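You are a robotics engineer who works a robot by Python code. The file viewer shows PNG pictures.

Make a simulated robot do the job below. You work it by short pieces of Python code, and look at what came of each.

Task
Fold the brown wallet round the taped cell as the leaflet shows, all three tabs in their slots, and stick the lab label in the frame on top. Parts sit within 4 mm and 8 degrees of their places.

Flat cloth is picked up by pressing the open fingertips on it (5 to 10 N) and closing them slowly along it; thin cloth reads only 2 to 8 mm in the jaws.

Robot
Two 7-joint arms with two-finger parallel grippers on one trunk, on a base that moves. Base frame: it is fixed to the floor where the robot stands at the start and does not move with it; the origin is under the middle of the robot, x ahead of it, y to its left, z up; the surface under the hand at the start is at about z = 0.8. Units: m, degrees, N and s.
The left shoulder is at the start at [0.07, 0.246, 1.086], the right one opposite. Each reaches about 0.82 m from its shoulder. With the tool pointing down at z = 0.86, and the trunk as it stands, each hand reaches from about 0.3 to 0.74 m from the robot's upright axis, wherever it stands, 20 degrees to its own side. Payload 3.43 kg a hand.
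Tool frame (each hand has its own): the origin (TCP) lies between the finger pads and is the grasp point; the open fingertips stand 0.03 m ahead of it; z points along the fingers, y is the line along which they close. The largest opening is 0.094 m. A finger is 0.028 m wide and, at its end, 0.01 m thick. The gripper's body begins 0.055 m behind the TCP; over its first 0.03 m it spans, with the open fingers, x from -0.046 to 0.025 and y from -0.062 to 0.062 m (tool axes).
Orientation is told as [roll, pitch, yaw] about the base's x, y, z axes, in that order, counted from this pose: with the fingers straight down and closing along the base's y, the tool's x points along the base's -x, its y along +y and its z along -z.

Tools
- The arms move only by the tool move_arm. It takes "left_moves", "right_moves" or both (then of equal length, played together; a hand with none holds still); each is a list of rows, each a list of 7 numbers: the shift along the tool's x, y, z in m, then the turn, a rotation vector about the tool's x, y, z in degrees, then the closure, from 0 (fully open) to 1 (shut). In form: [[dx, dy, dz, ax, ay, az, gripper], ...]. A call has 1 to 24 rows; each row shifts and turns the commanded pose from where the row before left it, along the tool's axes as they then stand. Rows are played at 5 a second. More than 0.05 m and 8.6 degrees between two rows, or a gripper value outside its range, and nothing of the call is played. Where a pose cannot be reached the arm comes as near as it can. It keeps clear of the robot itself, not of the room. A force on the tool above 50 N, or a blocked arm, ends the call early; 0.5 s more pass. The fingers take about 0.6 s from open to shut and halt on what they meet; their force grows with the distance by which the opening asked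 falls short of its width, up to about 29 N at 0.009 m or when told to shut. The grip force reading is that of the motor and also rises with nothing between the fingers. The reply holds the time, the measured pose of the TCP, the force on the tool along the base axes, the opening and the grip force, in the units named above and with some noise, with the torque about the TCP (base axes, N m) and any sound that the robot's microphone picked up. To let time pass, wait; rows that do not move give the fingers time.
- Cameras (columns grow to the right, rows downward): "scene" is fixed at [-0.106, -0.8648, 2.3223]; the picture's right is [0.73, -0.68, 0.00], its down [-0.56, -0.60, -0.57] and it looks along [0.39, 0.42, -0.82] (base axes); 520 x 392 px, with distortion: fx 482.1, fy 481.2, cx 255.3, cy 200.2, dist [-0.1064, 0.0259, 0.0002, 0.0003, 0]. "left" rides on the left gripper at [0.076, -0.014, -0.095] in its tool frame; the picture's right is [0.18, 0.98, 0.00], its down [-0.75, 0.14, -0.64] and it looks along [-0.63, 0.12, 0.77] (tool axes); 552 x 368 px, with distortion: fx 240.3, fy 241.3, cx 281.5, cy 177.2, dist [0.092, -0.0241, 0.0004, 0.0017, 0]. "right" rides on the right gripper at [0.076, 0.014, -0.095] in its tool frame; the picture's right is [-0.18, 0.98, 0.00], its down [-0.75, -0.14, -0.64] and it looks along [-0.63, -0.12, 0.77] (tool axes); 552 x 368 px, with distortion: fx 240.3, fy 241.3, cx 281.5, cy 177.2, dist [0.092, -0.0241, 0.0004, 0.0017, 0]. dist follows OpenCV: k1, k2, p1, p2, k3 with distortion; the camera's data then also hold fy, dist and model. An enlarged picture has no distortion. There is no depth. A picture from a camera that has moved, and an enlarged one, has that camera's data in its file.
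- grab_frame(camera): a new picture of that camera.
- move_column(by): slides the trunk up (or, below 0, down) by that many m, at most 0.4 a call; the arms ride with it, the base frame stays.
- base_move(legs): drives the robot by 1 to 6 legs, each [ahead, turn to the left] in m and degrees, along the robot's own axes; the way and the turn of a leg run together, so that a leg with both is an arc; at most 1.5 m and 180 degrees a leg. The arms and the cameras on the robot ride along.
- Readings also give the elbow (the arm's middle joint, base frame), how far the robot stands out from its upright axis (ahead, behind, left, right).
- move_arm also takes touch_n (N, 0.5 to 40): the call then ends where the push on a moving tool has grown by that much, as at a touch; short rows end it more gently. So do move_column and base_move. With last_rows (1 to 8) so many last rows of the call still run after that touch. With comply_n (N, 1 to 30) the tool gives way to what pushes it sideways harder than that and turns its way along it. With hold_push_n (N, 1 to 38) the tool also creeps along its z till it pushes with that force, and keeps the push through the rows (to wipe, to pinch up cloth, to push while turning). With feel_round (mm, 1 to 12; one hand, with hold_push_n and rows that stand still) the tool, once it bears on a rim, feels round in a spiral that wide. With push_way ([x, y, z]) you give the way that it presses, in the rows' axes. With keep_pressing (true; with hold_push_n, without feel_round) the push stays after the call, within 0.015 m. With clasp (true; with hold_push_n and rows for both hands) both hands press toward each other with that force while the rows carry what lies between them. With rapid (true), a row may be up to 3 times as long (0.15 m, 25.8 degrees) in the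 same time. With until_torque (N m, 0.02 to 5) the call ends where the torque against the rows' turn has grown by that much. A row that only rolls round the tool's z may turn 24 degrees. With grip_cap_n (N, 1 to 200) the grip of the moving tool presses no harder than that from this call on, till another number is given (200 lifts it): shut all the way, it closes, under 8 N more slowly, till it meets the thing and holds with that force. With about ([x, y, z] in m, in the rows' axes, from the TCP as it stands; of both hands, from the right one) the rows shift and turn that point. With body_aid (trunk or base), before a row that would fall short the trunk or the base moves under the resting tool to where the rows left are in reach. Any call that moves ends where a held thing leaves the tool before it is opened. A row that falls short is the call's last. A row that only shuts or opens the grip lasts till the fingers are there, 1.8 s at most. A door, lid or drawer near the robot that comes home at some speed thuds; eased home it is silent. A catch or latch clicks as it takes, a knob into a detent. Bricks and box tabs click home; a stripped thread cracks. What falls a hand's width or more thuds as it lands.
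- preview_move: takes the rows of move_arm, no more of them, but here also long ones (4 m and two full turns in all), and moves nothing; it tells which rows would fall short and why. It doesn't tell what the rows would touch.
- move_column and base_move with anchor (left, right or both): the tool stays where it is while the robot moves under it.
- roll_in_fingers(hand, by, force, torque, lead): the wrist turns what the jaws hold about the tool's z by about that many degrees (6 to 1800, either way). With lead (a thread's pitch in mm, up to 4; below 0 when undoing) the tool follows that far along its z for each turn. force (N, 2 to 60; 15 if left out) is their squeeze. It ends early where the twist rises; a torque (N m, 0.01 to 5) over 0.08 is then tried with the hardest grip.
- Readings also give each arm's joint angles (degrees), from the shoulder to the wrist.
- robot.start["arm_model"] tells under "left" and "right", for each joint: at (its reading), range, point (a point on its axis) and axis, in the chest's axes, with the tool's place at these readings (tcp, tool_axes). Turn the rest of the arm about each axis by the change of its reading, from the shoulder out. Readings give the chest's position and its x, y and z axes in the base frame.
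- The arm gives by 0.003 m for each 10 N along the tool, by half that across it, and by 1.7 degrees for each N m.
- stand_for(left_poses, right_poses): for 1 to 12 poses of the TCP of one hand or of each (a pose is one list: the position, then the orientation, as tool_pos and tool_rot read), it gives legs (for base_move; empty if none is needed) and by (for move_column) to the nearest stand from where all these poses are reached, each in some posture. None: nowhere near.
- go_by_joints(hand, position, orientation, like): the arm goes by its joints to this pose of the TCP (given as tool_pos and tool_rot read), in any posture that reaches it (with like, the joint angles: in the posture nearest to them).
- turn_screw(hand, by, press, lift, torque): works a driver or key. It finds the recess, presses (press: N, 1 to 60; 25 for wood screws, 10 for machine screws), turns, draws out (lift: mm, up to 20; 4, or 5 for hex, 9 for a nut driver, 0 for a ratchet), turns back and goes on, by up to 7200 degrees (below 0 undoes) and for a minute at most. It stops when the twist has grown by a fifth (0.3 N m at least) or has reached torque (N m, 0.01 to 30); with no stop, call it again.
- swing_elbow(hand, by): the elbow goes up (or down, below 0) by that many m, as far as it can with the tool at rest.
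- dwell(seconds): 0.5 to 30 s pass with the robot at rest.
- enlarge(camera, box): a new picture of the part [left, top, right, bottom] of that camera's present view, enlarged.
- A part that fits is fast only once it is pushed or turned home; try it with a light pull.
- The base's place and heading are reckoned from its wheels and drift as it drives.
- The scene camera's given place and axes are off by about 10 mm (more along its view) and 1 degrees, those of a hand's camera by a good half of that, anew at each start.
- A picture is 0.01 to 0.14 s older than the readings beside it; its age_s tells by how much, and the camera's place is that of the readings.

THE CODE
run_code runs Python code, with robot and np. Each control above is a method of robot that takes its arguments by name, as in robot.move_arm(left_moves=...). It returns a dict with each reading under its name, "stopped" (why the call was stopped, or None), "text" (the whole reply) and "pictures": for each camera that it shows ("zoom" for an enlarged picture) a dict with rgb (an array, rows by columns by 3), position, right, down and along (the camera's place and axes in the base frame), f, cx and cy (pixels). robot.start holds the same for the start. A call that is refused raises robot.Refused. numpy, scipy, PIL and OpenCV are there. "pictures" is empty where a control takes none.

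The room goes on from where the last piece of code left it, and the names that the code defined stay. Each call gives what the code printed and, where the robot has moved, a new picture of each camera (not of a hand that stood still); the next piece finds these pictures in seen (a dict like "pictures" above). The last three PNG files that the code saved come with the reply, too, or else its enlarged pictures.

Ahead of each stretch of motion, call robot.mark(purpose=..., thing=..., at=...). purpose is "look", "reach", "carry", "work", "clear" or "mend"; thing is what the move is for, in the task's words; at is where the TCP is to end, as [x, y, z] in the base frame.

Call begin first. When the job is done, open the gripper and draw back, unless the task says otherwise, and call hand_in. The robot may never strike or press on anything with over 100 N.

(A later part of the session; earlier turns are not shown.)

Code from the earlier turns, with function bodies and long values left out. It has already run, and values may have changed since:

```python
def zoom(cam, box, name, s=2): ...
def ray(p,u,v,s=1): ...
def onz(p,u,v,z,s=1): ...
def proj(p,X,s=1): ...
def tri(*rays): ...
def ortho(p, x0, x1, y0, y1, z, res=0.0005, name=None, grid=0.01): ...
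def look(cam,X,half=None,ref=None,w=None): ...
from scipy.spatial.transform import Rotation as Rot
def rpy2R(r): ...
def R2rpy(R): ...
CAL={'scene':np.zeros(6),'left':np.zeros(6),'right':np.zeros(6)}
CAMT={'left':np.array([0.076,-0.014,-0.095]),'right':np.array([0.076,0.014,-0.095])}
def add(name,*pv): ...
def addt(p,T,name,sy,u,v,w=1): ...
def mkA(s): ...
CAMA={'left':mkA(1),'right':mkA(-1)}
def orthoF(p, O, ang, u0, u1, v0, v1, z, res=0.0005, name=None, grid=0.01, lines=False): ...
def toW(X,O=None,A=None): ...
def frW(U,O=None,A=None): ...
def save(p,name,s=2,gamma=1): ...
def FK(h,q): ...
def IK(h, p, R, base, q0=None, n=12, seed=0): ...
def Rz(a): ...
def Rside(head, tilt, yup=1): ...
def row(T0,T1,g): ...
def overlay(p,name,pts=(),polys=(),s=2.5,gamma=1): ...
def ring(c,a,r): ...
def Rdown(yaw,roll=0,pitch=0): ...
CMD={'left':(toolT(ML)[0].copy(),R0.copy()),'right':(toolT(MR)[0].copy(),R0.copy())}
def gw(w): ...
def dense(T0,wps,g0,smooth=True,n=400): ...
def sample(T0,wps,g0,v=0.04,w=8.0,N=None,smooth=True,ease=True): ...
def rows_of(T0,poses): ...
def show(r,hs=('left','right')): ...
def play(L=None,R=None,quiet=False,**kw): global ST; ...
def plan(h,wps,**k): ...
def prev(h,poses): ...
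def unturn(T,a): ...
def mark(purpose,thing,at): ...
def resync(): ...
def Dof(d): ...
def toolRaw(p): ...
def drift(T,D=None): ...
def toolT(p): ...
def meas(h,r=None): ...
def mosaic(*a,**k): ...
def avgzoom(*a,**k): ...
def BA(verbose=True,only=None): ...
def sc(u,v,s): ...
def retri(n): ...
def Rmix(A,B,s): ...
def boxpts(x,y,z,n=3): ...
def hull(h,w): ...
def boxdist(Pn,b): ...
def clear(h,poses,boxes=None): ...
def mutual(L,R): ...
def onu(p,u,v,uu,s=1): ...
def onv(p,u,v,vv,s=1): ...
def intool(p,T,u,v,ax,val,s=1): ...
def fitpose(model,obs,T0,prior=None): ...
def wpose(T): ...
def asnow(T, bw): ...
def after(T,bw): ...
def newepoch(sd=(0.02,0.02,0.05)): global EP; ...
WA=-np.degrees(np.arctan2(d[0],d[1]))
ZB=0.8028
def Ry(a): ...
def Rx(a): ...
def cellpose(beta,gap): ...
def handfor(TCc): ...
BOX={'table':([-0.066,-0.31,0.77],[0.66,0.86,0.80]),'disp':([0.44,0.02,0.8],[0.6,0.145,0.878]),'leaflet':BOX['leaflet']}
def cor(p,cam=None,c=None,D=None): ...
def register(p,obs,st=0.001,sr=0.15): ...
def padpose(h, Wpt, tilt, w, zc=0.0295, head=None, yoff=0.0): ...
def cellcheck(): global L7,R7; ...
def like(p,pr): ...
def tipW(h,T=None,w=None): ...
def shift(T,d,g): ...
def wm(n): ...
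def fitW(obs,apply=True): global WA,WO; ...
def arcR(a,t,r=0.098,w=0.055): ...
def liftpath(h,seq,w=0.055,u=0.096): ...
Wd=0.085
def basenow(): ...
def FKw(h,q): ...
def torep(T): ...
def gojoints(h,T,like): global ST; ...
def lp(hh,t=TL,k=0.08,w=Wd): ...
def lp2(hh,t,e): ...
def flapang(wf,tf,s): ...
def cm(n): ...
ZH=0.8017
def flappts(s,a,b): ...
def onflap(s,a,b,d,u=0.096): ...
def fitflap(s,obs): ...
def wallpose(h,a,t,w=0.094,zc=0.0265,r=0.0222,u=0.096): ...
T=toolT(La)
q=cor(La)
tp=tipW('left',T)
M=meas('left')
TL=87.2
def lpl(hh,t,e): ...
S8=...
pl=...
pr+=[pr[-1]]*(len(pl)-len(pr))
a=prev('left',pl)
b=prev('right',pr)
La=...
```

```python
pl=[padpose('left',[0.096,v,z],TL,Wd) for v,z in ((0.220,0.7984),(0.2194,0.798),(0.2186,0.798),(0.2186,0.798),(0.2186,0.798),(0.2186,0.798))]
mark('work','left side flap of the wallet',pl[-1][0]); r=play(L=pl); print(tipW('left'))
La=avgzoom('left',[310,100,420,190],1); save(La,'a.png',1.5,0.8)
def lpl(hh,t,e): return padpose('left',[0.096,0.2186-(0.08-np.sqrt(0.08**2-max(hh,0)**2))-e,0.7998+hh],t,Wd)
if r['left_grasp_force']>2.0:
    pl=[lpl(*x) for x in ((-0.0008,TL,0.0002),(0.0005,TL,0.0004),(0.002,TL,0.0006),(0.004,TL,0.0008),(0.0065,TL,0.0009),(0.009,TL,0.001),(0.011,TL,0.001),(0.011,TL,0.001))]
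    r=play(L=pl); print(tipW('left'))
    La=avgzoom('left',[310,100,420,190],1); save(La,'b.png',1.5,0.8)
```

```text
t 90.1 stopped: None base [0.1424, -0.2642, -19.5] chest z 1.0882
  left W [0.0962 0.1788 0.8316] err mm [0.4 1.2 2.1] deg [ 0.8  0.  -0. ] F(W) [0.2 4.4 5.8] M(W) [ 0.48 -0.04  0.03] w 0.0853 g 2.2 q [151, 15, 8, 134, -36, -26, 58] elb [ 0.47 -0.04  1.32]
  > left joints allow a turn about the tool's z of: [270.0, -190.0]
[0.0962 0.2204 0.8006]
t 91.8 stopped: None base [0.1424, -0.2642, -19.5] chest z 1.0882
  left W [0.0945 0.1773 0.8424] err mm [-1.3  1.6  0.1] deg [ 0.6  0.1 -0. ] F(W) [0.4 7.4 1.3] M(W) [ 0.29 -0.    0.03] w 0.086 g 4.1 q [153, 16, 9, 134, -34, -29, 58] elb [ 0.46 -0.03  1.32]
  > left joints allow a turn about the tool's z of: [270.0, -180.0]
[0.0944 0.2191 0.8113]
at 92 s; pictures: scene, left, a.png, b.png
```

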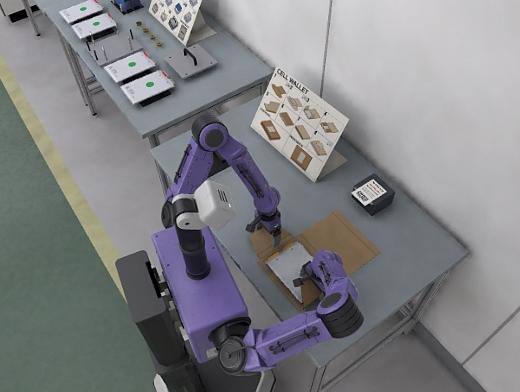

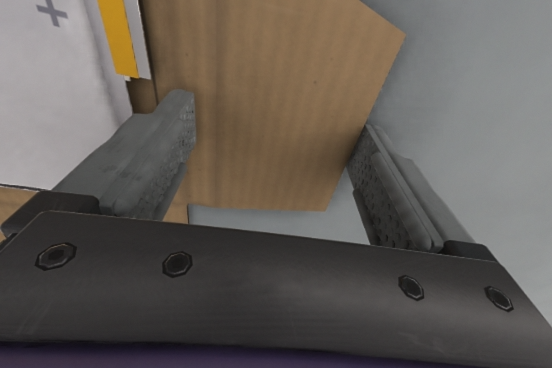

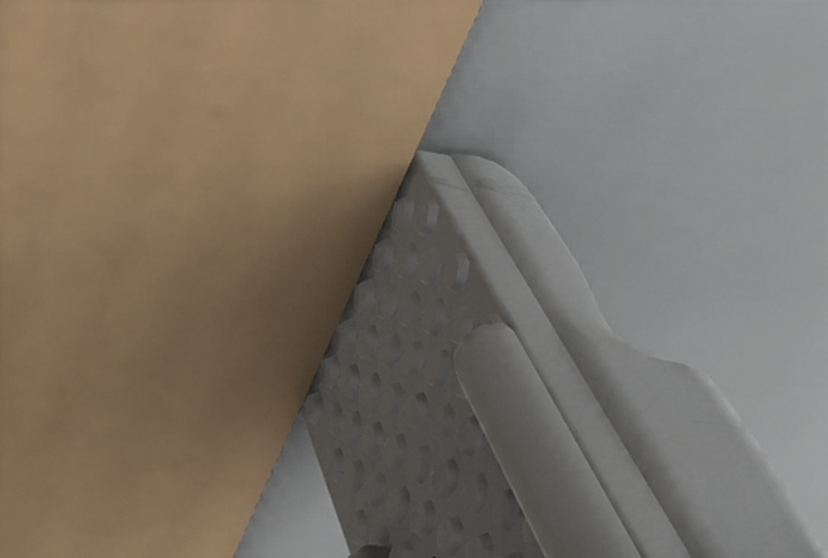

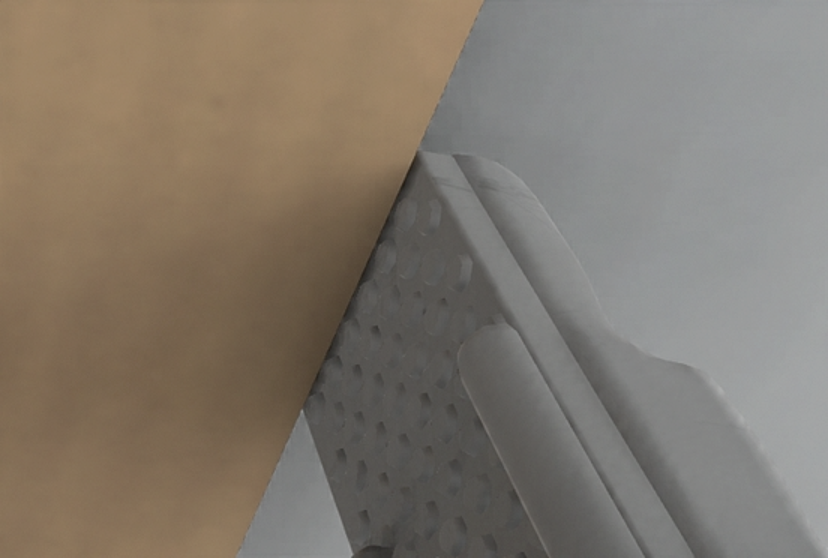

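```python
pl=[lpl(*x) for x in ((0.013,86.5,0.001),(0.016,85,0.001),(0.020,82.5,0.0011),(0.0245,79,0.0014),(0.029,74.5,0.0019),(0.033,70,0.0026),(0.036,66,0.0034),(0.037,64,0.004))]
r=play(L=pl); print(tipW('left'))
S8=mosaic('scene',[245,215,355,320],6); save(S8,'b.png',1.5)
```

```text
t 93.8 stopped: None base [0.1424, -0.2642, -19.5] chest z 1.0881
  left W [0.0947 0.1818 0.8852] err mm [-1.1  1.7  3.3] deg [ 1.2 -0.4  0.1] F(W) [-1.   9.8  5. ] M(W) [ 0.55  0.02 -0.01] w 0.0858 g 3.8 q [167, 47, -3, 138, -32, -35, 42] elb [0.43 0.12 1.27]
  > left joints allow a turn about the tool's z of: [240.0, -210.0]
[0.0949 0.2084 0.8404]
at 94 s; pictures: scene, left, b.png
```

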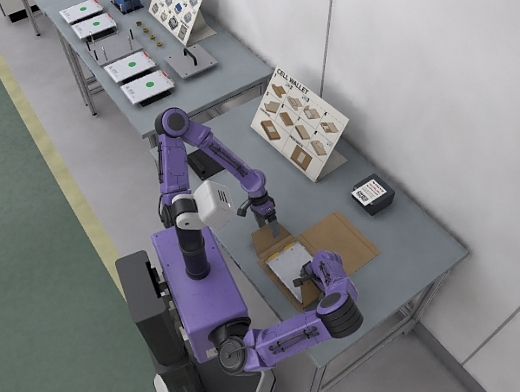

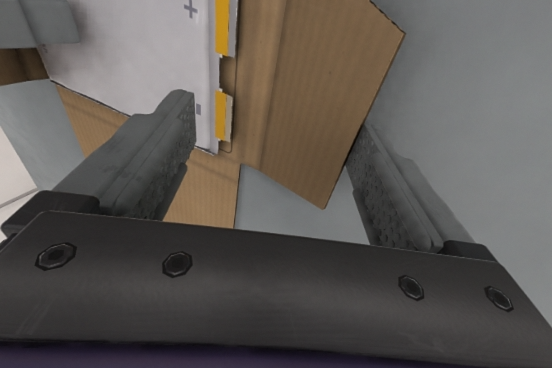

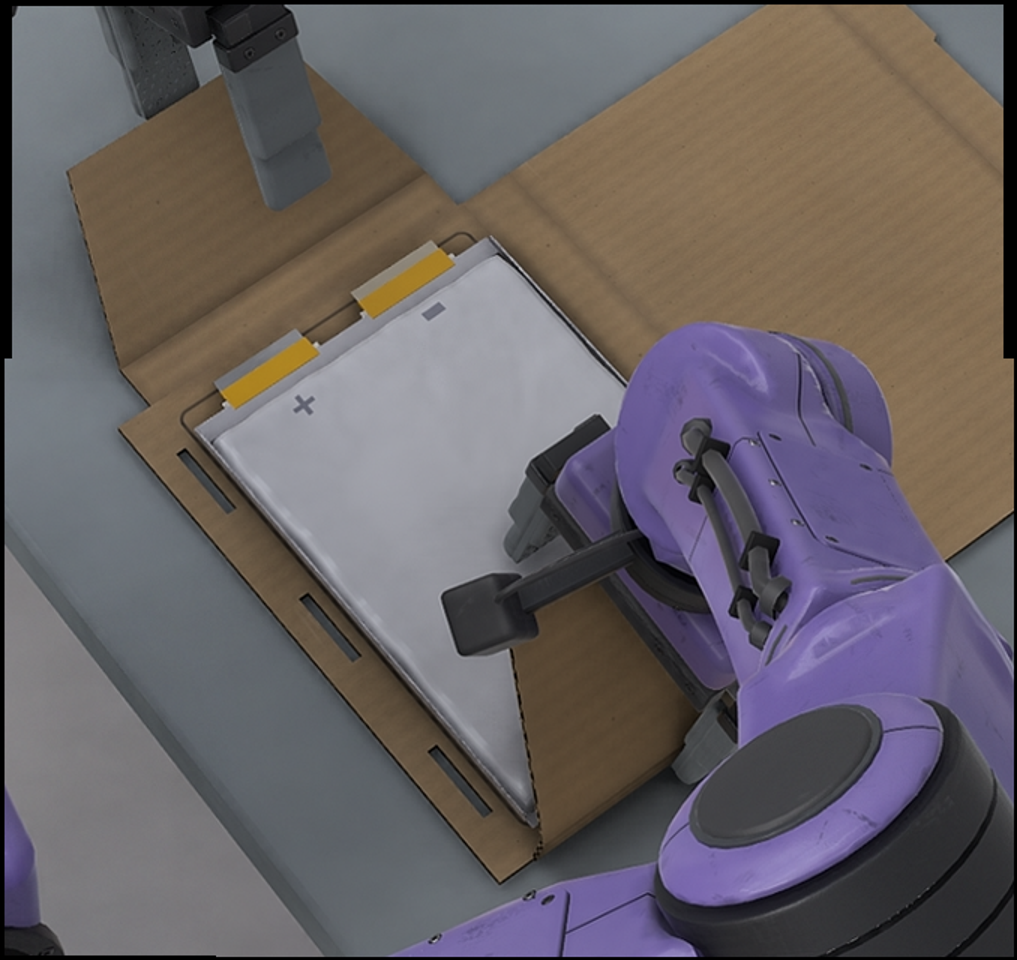

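```python
def arcL(b,r,t,w=Wd): return padpose('left',[0.096,0.1415+r*np.cos(np.radians(b)),ZH+r*np.sin(np.radians(b))],t,w)
pl=[arcL(*x) for x in ((31,0.0738,63.5),(36,0.0746,63),(42,0.0748,62),(48,0.0742,62),(54,0.0728,62),(58,0.071,62))]
a=prev('left',pl)
if 'every row' in a['text']:
    r=play(L=pl); print(tipW('left'))
    S8=mosaic('scene',[245,215,355,320],6); save(S8,'b.png',1.5)
```

```text
6 rows: every row is in reach
t 95.4 stopped: None base [0.1424, -0.2641, -19.5] chest z 1.0881
  left W [0.0951 0.1579 0.9144] err mm [-0.6  2.5  6.5] deg [ 1.5 -0.2  0.2] F(W) [-2.4  9.6 12.9] M(W) [0.79 0.17 0.05] w 0.0852 g 0.9 q [168, 46, 2, 138, -27, -38, 45] elb [0.42 0.12 1.28]
  > left joints allow a turn about the tool's z of: [250.0, -200.0]
[0.0951 0.1829 0.869 ]
at 95 s; pictures: scene, left, b.png
```

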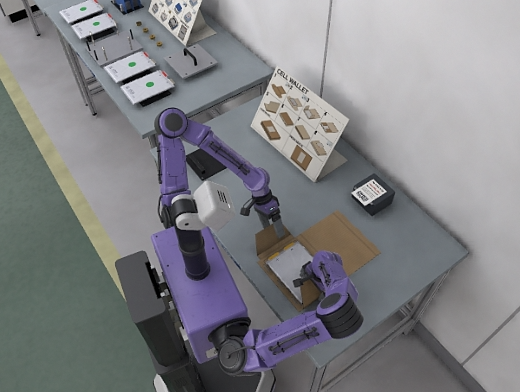

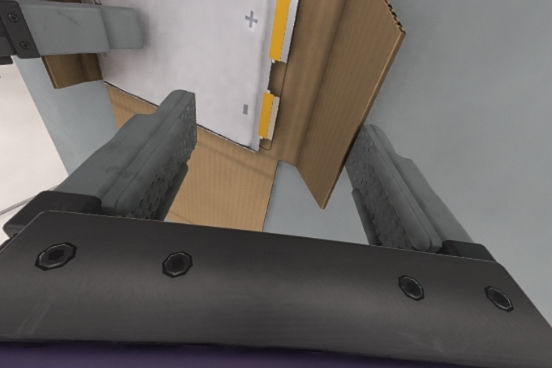

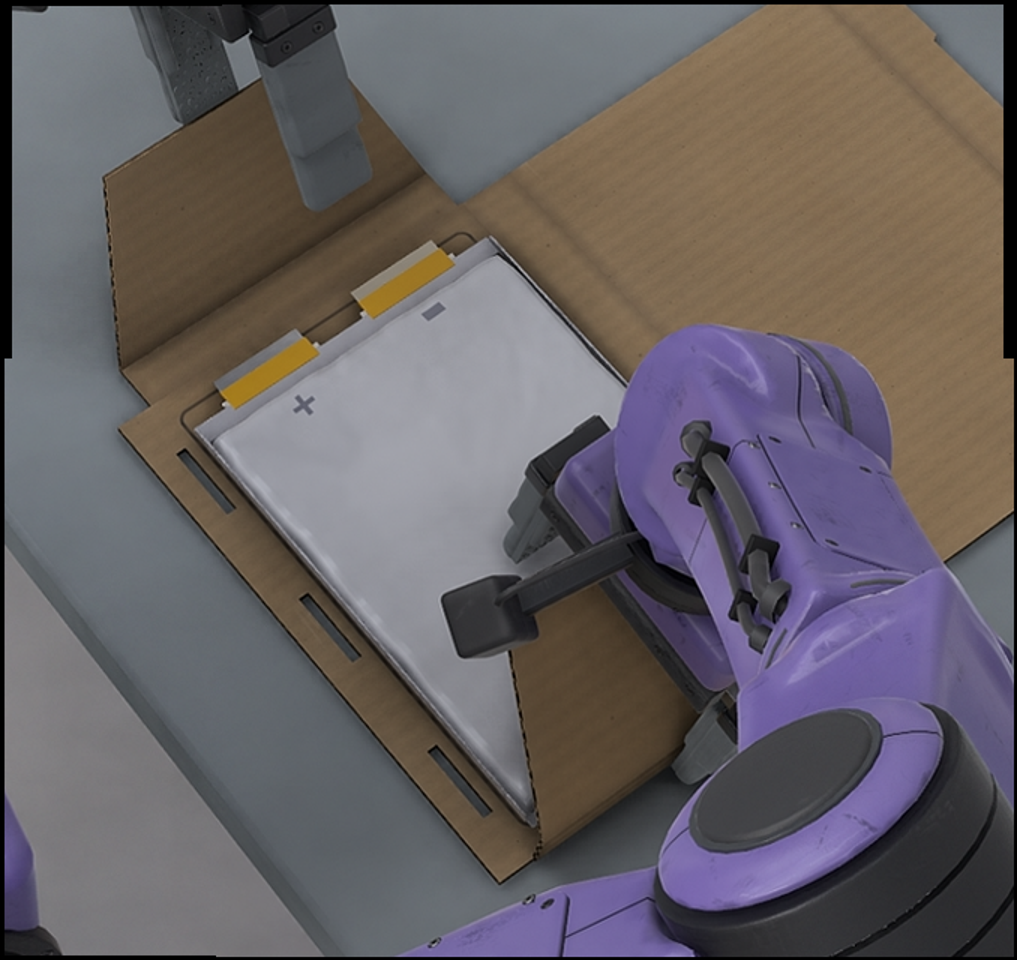

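```python
fitW([(S8,n,*sc(u,v,1.5)) for n,u,v in (('fl',118.5,429.5),('fr',501,882),('bl',458,204),('s3o',493,810))])
pl=[arcL(*x) for x in ((58,0.075,62),(57.5,0.080,62),(55,0.085,62),(48,0.088,62),(39,0.089,63),(30,0.089,64),(22,0.088,64),(16,0.086,64),(14,0.084,64))]
a=prev('left',pl); clear('left',pl)
if 'every row' in a['text']:
    mark('mend','left side flap of the wallet',pl[-1][0]);r=play(L=pl); print(tipW('left'))
    S8=mosaic('scene',[245,215,355,320],6); save(S8,'b.png',1.5)
    L7=mosaic('left',[150,0,500,230],2.2); save(L7,'c.png',1.2,0.8)
```

```text
wallet moved [-0.1 -1.4  0. ] -0.0 res [ 0.2 -0.7 -0.1 -0.3 -0.4  0.5  0.3  0.5]
9 rows: every row is in reach
table {'f+': (17.2, 8)}
disp {}
leaflet {}
t 97.6 stopped: None base [0.1424, -0.2642, -19.5] chest z 1.0861
  left W [0.0964 0.1977 0.8683] err mm [ 0.4 -0.1  1.1] deg [ 0.   0.2 -0.1] F(W) [-0.1 -0.1  0.3] M(W) [ 0.   -0.03 -0.01] w 0.0847 g 0.1 q [153, 95, 19, 137, -62, -78, 75] elb [0.4  0.21 1.06]
  > left joints allow a turn about the tool's z of: [250.0, -90.0]
[0.0963 0.2228 0.8232]
at 98 s; pictures: scene, left, b.png, c.png
```

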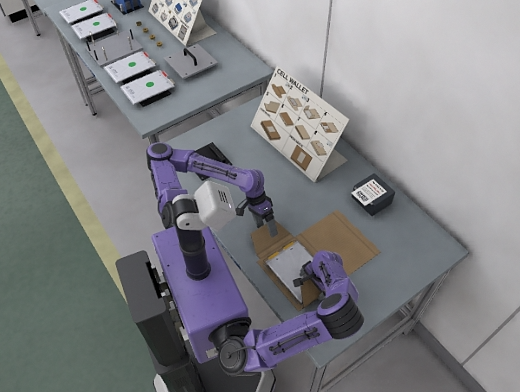

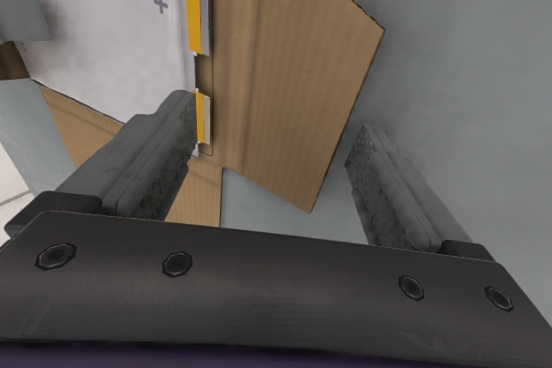

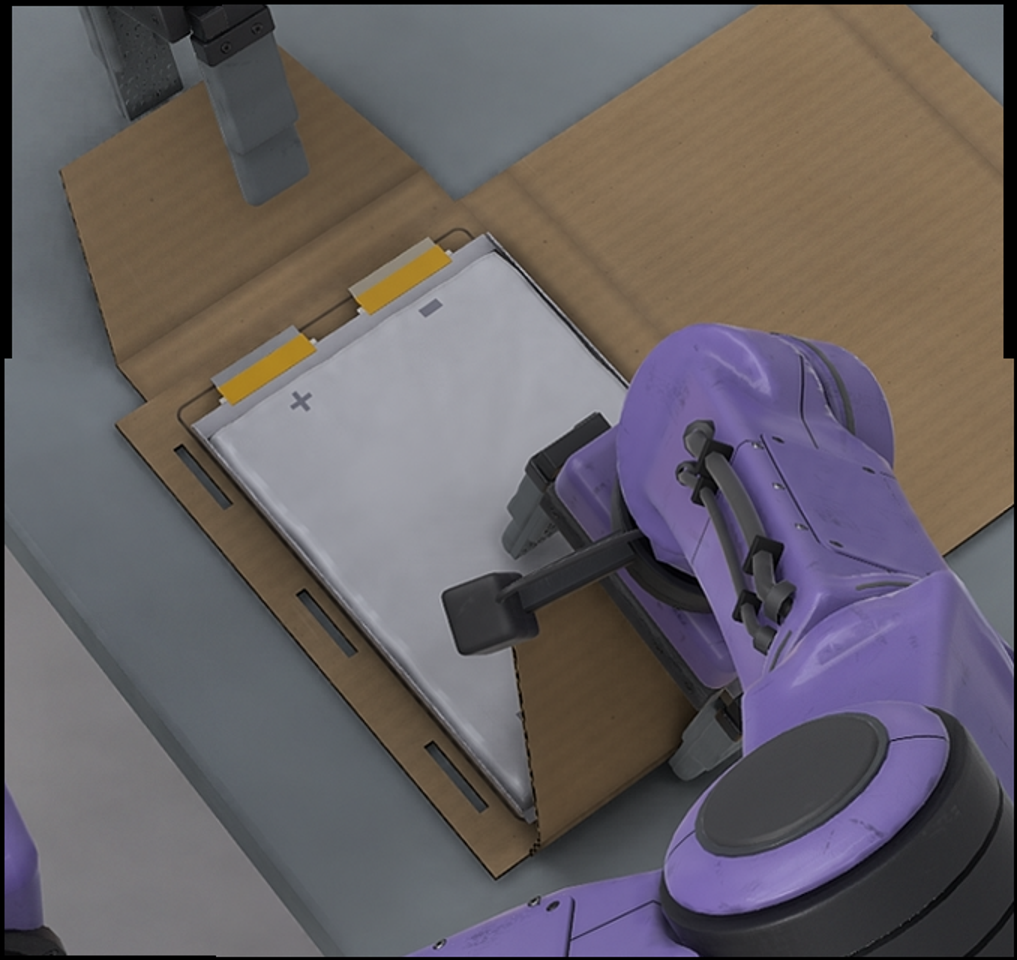

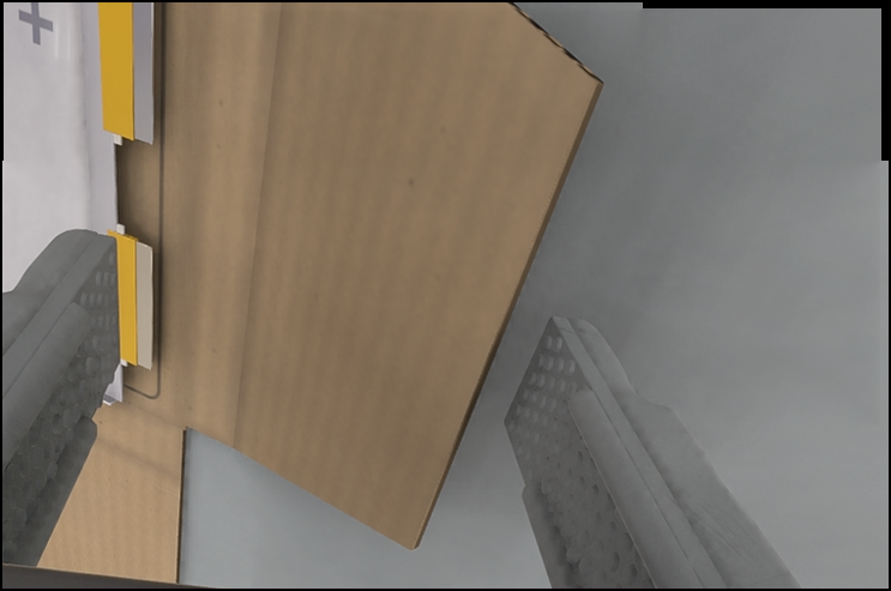

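```python
fitW([(S8,n,*sc(u,v,1.5)) for n,u,v in (('fl',115.5,425.5),('fr',497.5,877),('bl',455,200),('s3o',489.5,805))])
L8=register(L7,[(wm('bl'),*sc(186,427,1.2)),(cm('c_plus'),*sc(36,24,1.2))])
ab=fitflap(1,[(L8,'tf',601,82,1.2),(L8,'tb',415,548,1.2),(L8,'wb',233,447,1.2),(S8,'tf',60,171,1.5)])
zc=0.0295-0.019
w1=[padpose('left',onflap(1,a,b,0.0797),64,Wd,zc,yoff=0.001) for a,b in ((ab[0],ab[1]),(4,40),(7,52),(10,64))]
w2=[padpose('left',onflap(1,a,b,d),t,Wd,yoff=0.0005) for a,b,d,t in ((12,80,0.0595,68),(14,100,0.058,74),(15,115,0.057,78),(15,127,0.056,80))]
pl=plan('left',w1+w2,v=0.012,w=4); a=prev('left',pl); mutual(pl,[CMD['right']+(0,)]*len(pl))
if 'every row' in a['text']:
    mark('work','left side flap of the wallet',pl[-1][0]);r=play(L=pl); print(tipW('left'))
    S8=mosaic('scene',[245,215,355,320],6); save(S8,'b.png',1.5)
    L7=mosaic('left',[150,0,500,230],2.2); save(L7,'c.png',1.2,0.8)
```

```text
wallet moved [0.2 2.3 0. ] -0.0 res [ 0.2 -1.  -0.1 -0.3 -0.5  0.5  0.4  0.6]
reg [-0.5  0.7  0.1] [ 0.04 -0.09 -0.1 ] [-1.3  1.2  1.  -0.6]
wall, flap angle [-2.4 23.9] res [-0.4  2.7  0.8  1.3  3.3  1.4 -0.2  1.2] {'wf': array([0.0163, 0.1415, 0.8008]), 'tf': array([0.0414, 0.2144, 0.8331])}
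15 rows: every row is in reach
hands apart (0.0413, 14, 'f-', 'f+')
t 101.0 stopped: None base [0.1424, -0.2642, -19.5] chest z 1.0846
  left W [0.0966 0.07   0.8912] err mm [ 0.4 -1.9  2.3] deg [ 0.2 -0.   0.2] F(W) [-0.3 -0.1  0.3] M(W) [ 0.01  0.   -0.01] w 0.0848 g 0.3 q [140, 35, 39, 129, -49, -53, 92] elb [0.51 0.03 1.26]
  > left joints allow a turn about the tool's z of: [290.0, -160.0]
[0.0965 0.1067 0.8549]
at 101 s; pictures: scene, left, b.png, c.png
```

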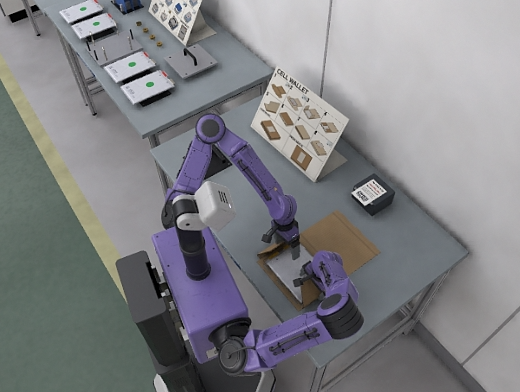

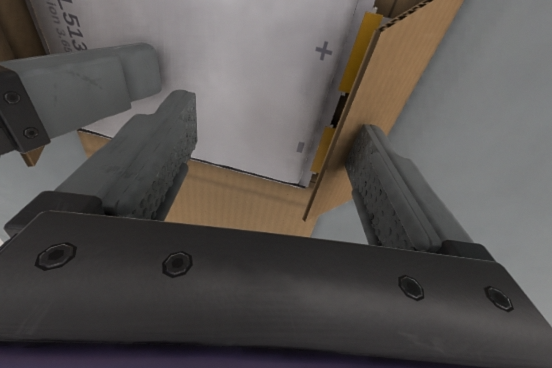

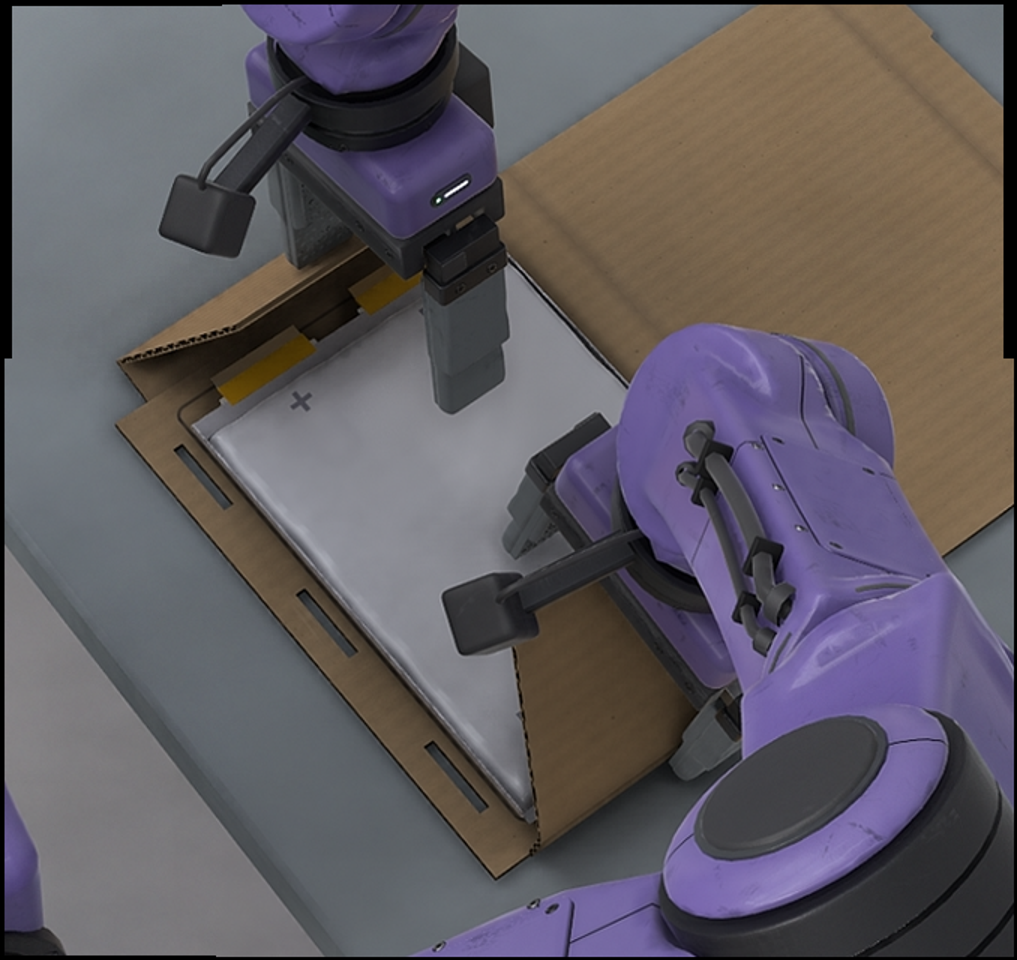

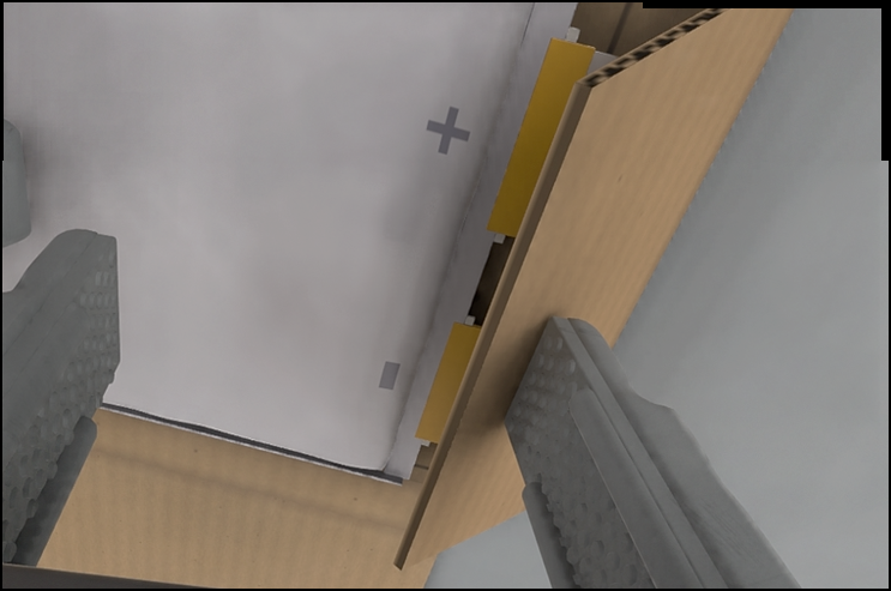

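```python
L8=register(L7,[(cm('c_plus'),*sc(448.5,130,1.2)),(cm('c_minus'),*sc(390,375,1.2))])
ab=fitflap(1,[(L8,'tf',584,84,1.2),(L8,'tb',398,567,1.2),(S8,'wf',121,361,1.5),(S8,'tf',237,328,1.5)])
pl=plan('left',[padpose('left',[0.096,0.135,0.836],79,0.094),padpose('left',[0.096,0.147,0.812],80,0.094),padpose('left',[0.096,0.1465,0.8022],80,0.094)],v=0.013,w=4)
clear('left',pl,{'cell':([0.02,-0.11,0.8],[0.172,0.112,0.8145])}); a=prev('left',pl)
if 'every row' in a['text']:
    mark('work','left side wall of the wallet',wallpose('left',110,88)[0]); r=play(L=pl); print(tipW('left'))
    S8=mosaic('scene',[245,215,355,320],6); save(S8,'b.png',1.5)
    L7=mosaic('left',[100,0,500,230],2); save(L7,'c.png',1.2,0.8)
```

```text
reg [-0.3  1.2  1.5] [ 0.05 -0.03 -0.03] [ 1.2 -0.4 -1.1  1. ]
wall, flap angle [ 13.7 125. ] res [-0.1 -0.4 -0.5 -0.1 -2.2  1.  -0.  -1.7] {'wf': array([0.0163, 0.1409, 0.8067]), 'tf': array([0.0414, 0.0952, 0.8719])}
cell {'f+': (31.1, 2), 'f-': (3.5, 6)}
7 rows: every row is in reach
t 102.8 stopped: None base [0.1424, -0.2642, -19.5] chest z 1.0879
  left W [0.0941 0.1031 0.8416] err mm [-2.2 -2.   2.2] deg [0.1 0.1 0.2] F(W) [-0.2  0.4 -0.3] M(W) [ 0.02 -0.01  0.04] w 0.094 g 0.2 q [136, 38, 31, 131, -62, -47, 92] elb [0.52 0.04 1.24]
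  > left joints allow a turn about the tool's z of: [280.0, -180.0]
[0.0939 0.1443 0.8045]
at 103 s; pictures: scene, left, b.png, c.png
```

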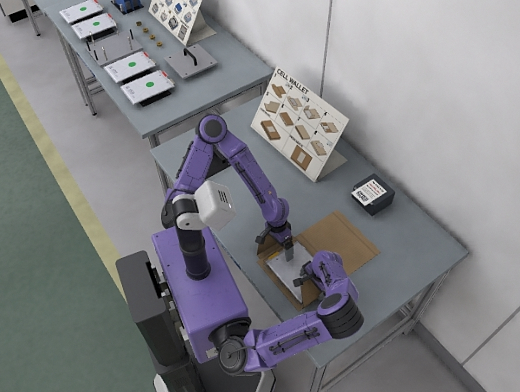

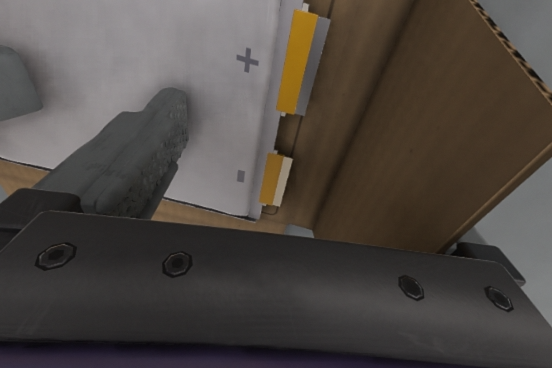

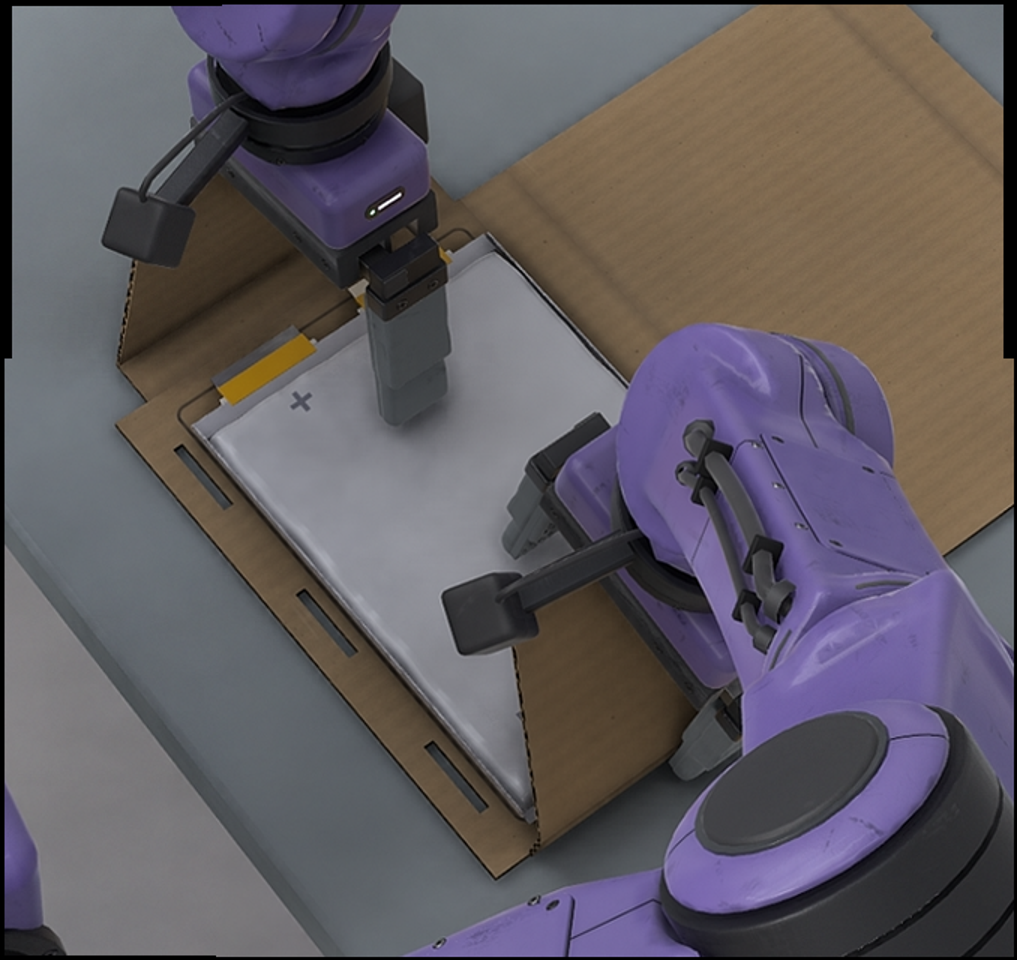

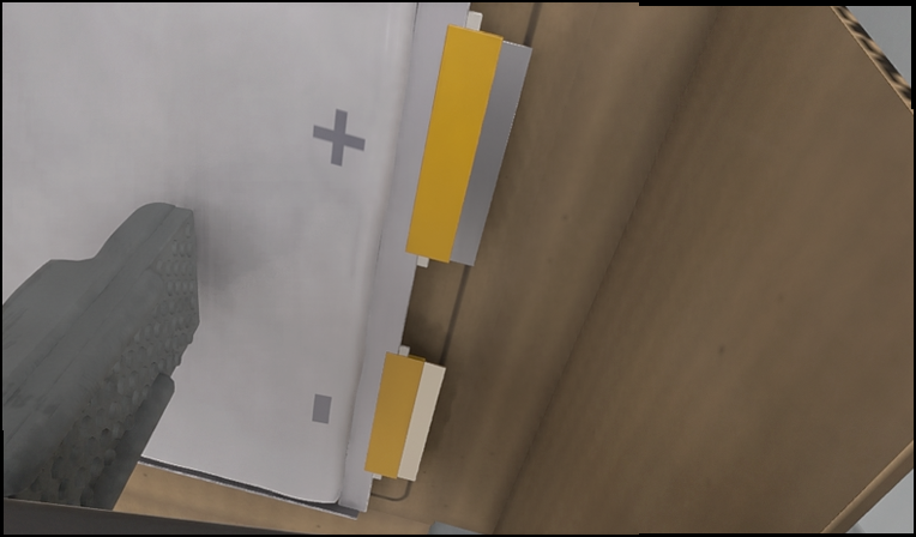

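```python
def toolOf(pr):
    h=pr['cam']; A=np.stack([pr['right'],pr['down'],pr['along']],1)@Rot.from_rotvec(CAL[h][3:]).as_matrix().T
    R=Rot.from_matrix(A@CAMA[h].T).as_matrix(); return (pr['position']-A@CAL[h][:3]-R@CAMT[h],R)
L8=register(L7,[(cm('c_plus'),*sc(339,138,1.2)),(cm('c_minus'),*sc(322,409,1.2)),(cm('t1'),*sc(473,265,1.2)),(cm('t3'),*sc(415,481,1.2)),(cm('c_yLo'),*sc(447,25,1.2))],0.002)
print(tipW('left',toolOf(L8)),tipW('left',toolT(L7)),tipW('left',CMD['left']))
print(onu(cor(S8),118,364,0.0163,1.5))
```

```text
reg [-1.2  3.2  1.7] [ 0.01 -0.04 -0.49] [ 0.4 -1.1 -0.5  1.5 -1.2  0.1 -0.6 -0.4  2.8  0.3]
[0.0946 0.147  0.8053] [0.0954 0.1443 0.8036] [0.096  0.1465 0.8022]
[0.0163 0.1408 0.8056]
at 103 s; pictures: none, as the robot has not moved
```

```python
CMD['left']=shift(CMD['left'],[-0.001,-0.001,0.0018],0)[:2]
seq=[(8,80,0.0275,0.0245),(10,80,0.0268,0.0222),(14,79,0.0265,0.0208),(21,78,0.0265,0.0203),(30,77,0.0265,0.0203),(40,76,0.026,0.0205),(50,76,0.026,0.0205),(59,76,0.026,0.0205),(64,77,0.026,0.0205)]
pl=[wallpose('left',a,t,0.094,zc,rr) for a,t,zc,rr in seq]
a=prev('left',pl)
if 'every row' in a['text']:
    r=play(L=pl); print(tipW('left'))
    S8=mosaic('scene',[245,215,355,320],6); save(S8,'b.png',1.5)
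```

```text
9 rows: every row is in reach
t 105.0 stopped: None base [0.1424, -0.2642, -19.5] chest z 1.0879
  left W [0.0955 0.0925 0.8553] err mm [-0.3  1.9 -0.2] deg [ 0.5 -0.2  0.1] F(W) [-1.3  5.3  5.6] M(W) [0.44 0.06 0.02] w 0.094 g 0.5 q [137, 39, 33, 131, -59, -46, 90] elb [0.51 0.05 1.24]
  > left joints allow a turn about the tool's z of: [280.0, -180.0]
[0.0955 0.132  0.8163]
at 105 s; pictures: scene, left, b.png
```

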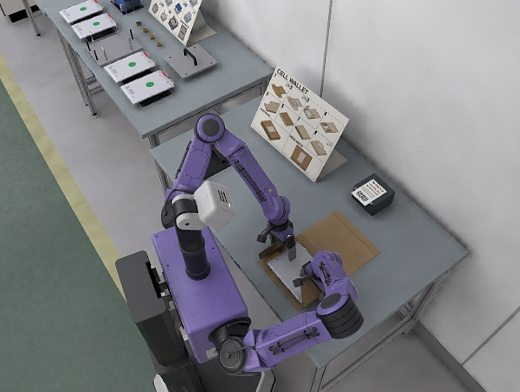

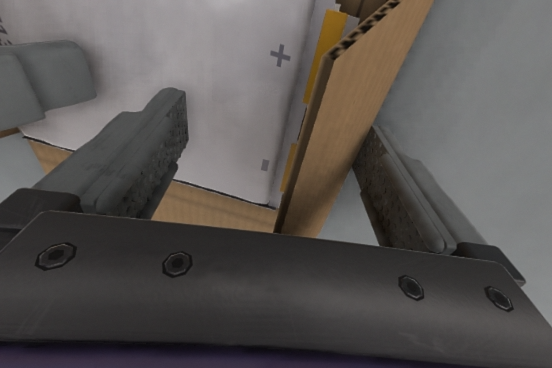

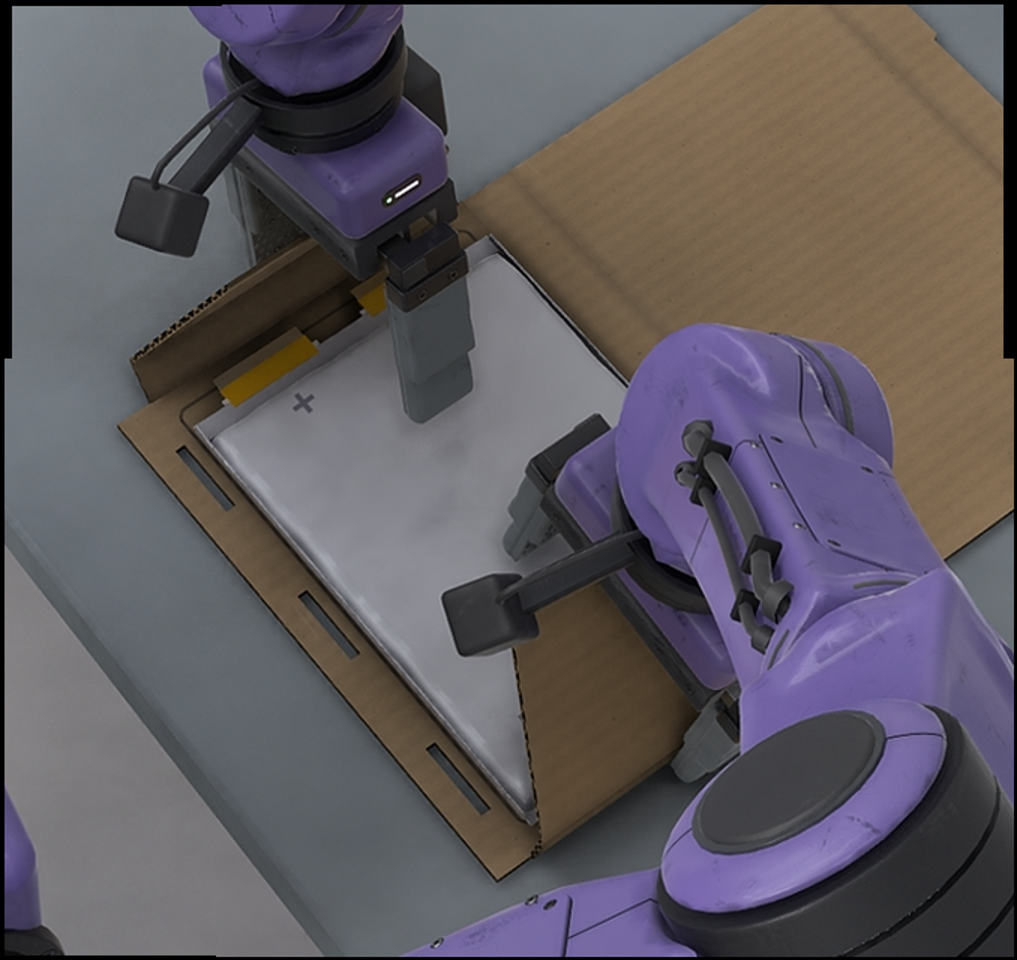

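```python
fitW([(S8,n,*sc(u,v,1.5)) for n,u,v in (('fl',117.5,427.5),('fr',499,880),('s3o',491.5,807.5))])
ab=fitflap(1,[(S8,'wf',134,359,1.5),(S8,'tf',224,288,1.5)])
pl=[wallpose('left',a,t,0.094,0.0295,rr) for a,t,rr in ((66,78,0.0185),(75,80,0.019),(85,82,0.019),(95,84,0.019),(103,86,0.019),(108,87,0.019))]
a=prev('left',pl); mutual(pl,[CMD['right']+(0,)]*len(pl))
if 'every row' in a['text']:
    r=play(L=pl); print(tipW('left'))
    S8=mosaic('scene',[245,215,355,320],6); save(S8,'b.png',1.5)
    L7=mosaic('left',[100,0,500,230],2); save(L7,'c.png',1.2,0.8)
```

```text
wallet moved [-0.3 -1.3  0. ] 0.03 res [-0.3 -0.5  0.1 -0.3  0.2  0.9]
wall, flap angle [ 52.9 112.1] res [-2.7  3.1  1.3 -0.9] {'wf': array([0.0163, 0.1332, 0.8185]), 'tf': array([0.0414, 0.1032, 0.8923])}
6 rows: every row is in reach
hands apart (0.0291, 5, 'f-', 'f+')
t 106.6 stopped: None base [0.1424, -0.2642, -19.5] chest z 1.0878
  left W [0.0965 0.069  0.8539] err mm [ 0.3 -1.4  1.8] deg [ 0.3 -0.  -0. ] F(W) [-0.2  0.3  8.2] M(W) [ 0.4   0.01 -0.01] w 0.0937 g 0.1 q [134, 26, 38, 125, -52, -53, 97] elb [ 0.52 -0.02  1.26]
  > left joints allow a turn about the tool's z of: [290.0, -150.0]
[0.0965 0.1145 0.8222]
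at 107 s; pictures: scene, left, b.png, c.png
```

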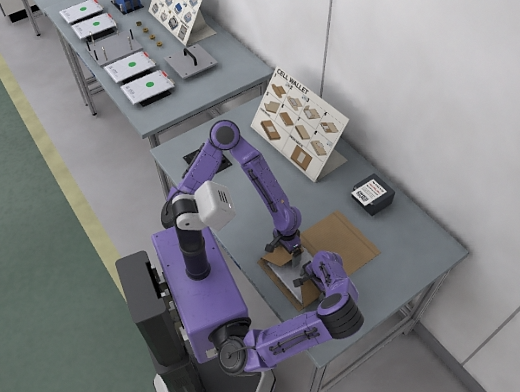

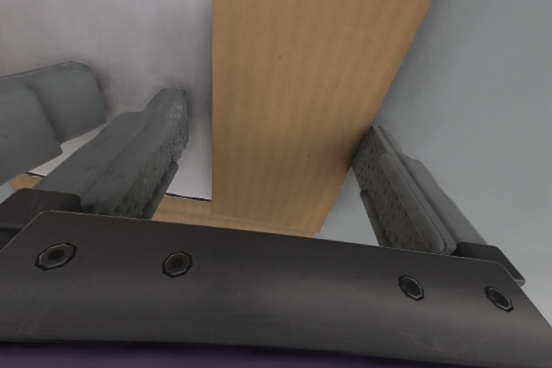

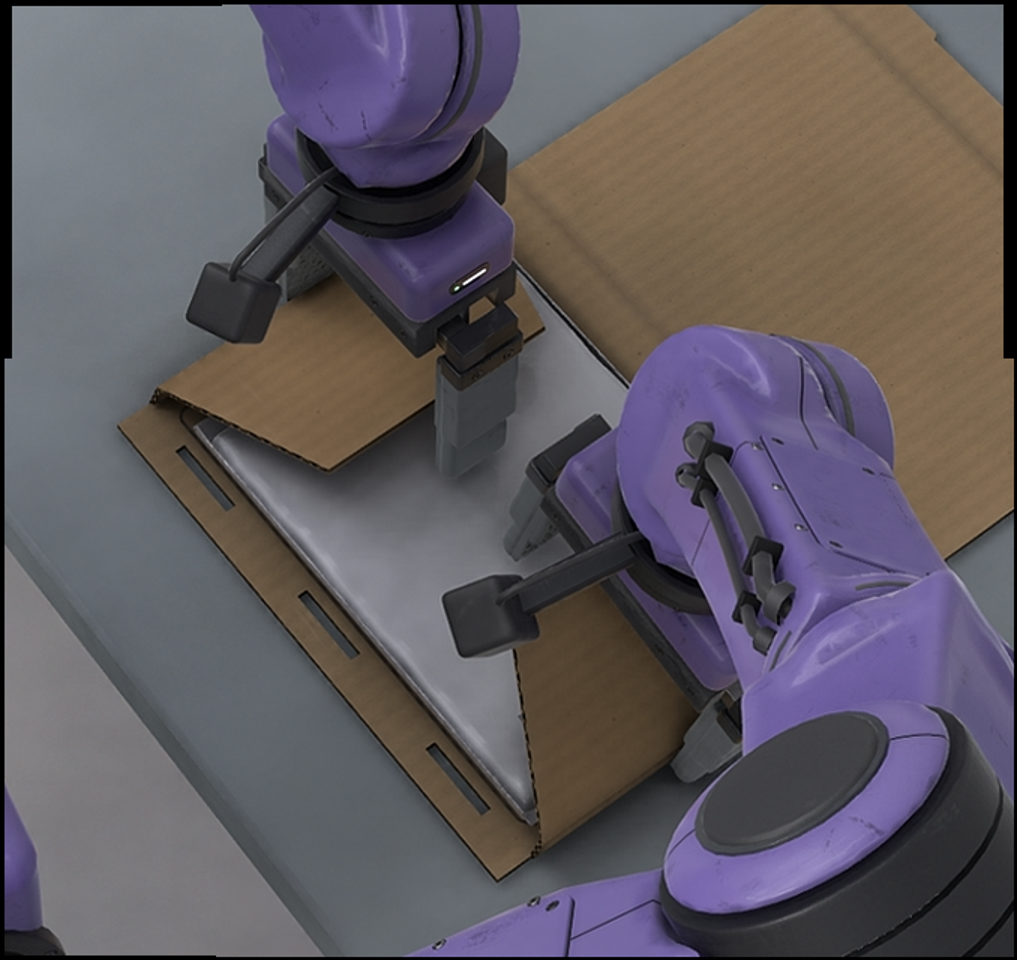

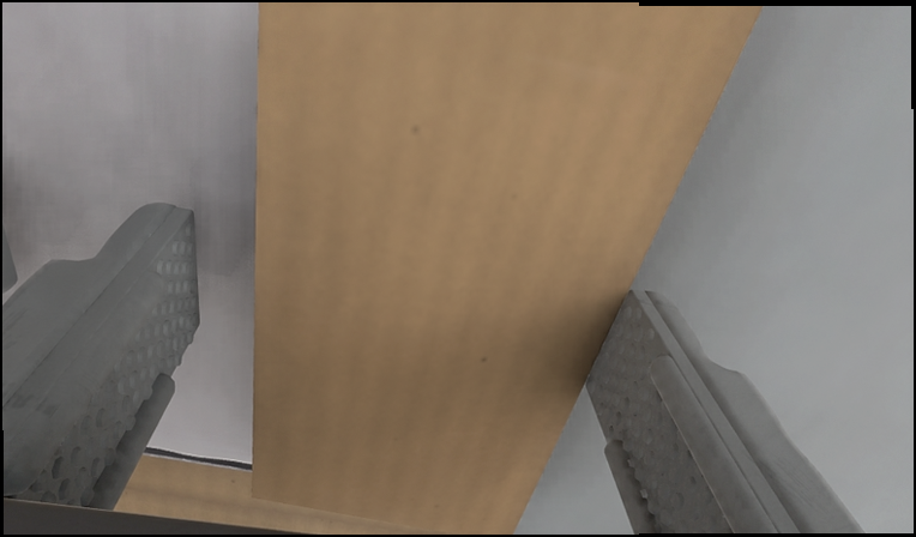

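```python
ab=fitflap(1,[(S8,'wf',159,392,1.5),(S8,'tf',329,470,1.5),(S8,'tb',546,330,1.5)])
U1=0.1757;LW=0.0255;LL=0.1625;LS=0.0238
def lidpt(a,b,d,v=0.0,n=0.0):
    a=np.radians(a);b=np.radians(b)
    p=np.array([U1+LW*np.cos(a),ZH+LW*np.sin(a)])+d*np.array([np.cos(b),np.sin(b)])+n*np.array([-np.sin(b),np.cos(b)])
    return np.array([p[0],v,p[1]])
def lidR(b,t,yup=-1,skew=0): return Rz(WA)@Ry(-b)@Rside(-90-skew,t,yup)
def lidgrip(a,b,d,t,w,yup=-1,skew=0,bite=0.022):
    R=lidR(b,t,yup,skew); return (frW(lidpt(a,b,d,0.1205-bite))-R@[0,0,0.0295],R,gw(w))
for yup in (-1,1):
  for skew in (0,15):
    d=0.115
    R=Rside(WA-90,87,yup); A0=(frW([0.316,0.125,0.801])-R@[0,-yup*0.03,0.0295],R,0.3)
    up=(frW([0.2,0.15,0.93]),Rz(0 if yup<0 else -90)@Rside(WA-90,87,-1),0.3)
    wps=[up,A0,lidgrip(25,30,d,70,0.05,yup,0,0),lidgrip(40,45,d,25,0.04,yup,skew/2),lidgrip(55,58,d,0,0.003,yup,skew)]+[lidgrip(a,b,d,0,0.003,yup,skew) for a,b in ((75,75),(92,92),(92,110),(90,130),(90,150))]
    ps=plan('left',wps); print(yup,skew); prev('left',ps); clear('left',ps[-22:],{'t':BOX['table']})
```

```text
wall, flap angle [108.  165.4] res [-0.3  0.8  0.2  1.6 -1.3 -1.4] {'wf': array([0.0163, 0.114 , 0.8217]), 'tf': array([0.0414, 0.0369, 0.8417])}
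-1 0
Traceback (most recent call last):
  File "code82", line 17, in <module>
    ps=plan('left',wps); print(yup,skew); prev('left',ps); clear('left',ps[-22:],{'t':BOX['table']})
                                          ~~~~^^^^^^^^^^^
  File "code17", line 63, in prev
    r=robot.preview_move(**{h+'_moves':rows_of(CMD[h],poses)}); print(len(poses),'rows:',r['text'])
Refused: the rows must be a list of 1 to 24 entries
at 107 s; pictures: none, as the robot has not moved
```

```python
for yup in (-1,1):
  for skew in (0,15):
    d=0.115
    R=Rside(WA-90,87,yup); A0=(frW([0.316,0.125,0.801])-R@[0,-yup*0.03,0.0295],R,0.3)
    up=(frW([0.2,0.15,0.93]),Rz(0 if yup<0 else -90)@Rside(WA-90,87,-1),0.3)
    wps=[up,A0,lidgrip(25,30,d,70,0.05,yup,0,0),lidgrip(40,45,d,25,0.04,yup,skew/2),lidgrip(55,58,d,0,0.003,yup,skew)]+[lidgrip(a,b,d,0,0.003,yup,skew) for a,b in ((75,75),(92,92),(92,110),(90,130),(90,150))]
    print(yup,skew); prev('left',wps); clear('left',wps[2:],{'t':BOX['table']})
print(toW(list(basenow()[:2])+[0]),basenow()[2]-WA)
```

```text
-1 0
10 rows: left hand would fall short: row 10 (row 10: joint 7 at its end (1 is at the shoulder); short by 0.012 m and 6.0 degrees; another posture of the arm reaches the last pose; with body_aid the robot looks for a place from which the rows are in reach)
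t {'body': (31.5, 7), 'cam': (9.5, 7), 'wrist': (37.7, 7)}
-1 15
10 rows: every row is in reach
t {'cam': (27.9, 7)}
1 0
10 rows: left hand would fall short: row 8, 9, 10 (row 8: joint 5, 7 at its end (1 is at the shoulder); short by 0.007 m and 3.0 degrees; another posture of the arm reaches the last pose; with body_aid the robot looks for a place from which the rows are in reach)
t {'body': (31.5, 7), 'motor': (35.7, 7), 'wrist': (37.7, 7)}
1 15
10 rows: left hand would fall short: row 4, 5, 6, 7, 8, 9, 10 (row 4: joint 3, 7 at its end (1 is at the shoulder); short by 0.002 m and 6.0 degrees; another posture of the arm reaches the last pose; with body_aid the robot looks for a place from which the rows are in reach)
t {}
[-0.3073  0.0375  0.    ] -12.040822464872118
at 107 s; pictures: scene
```

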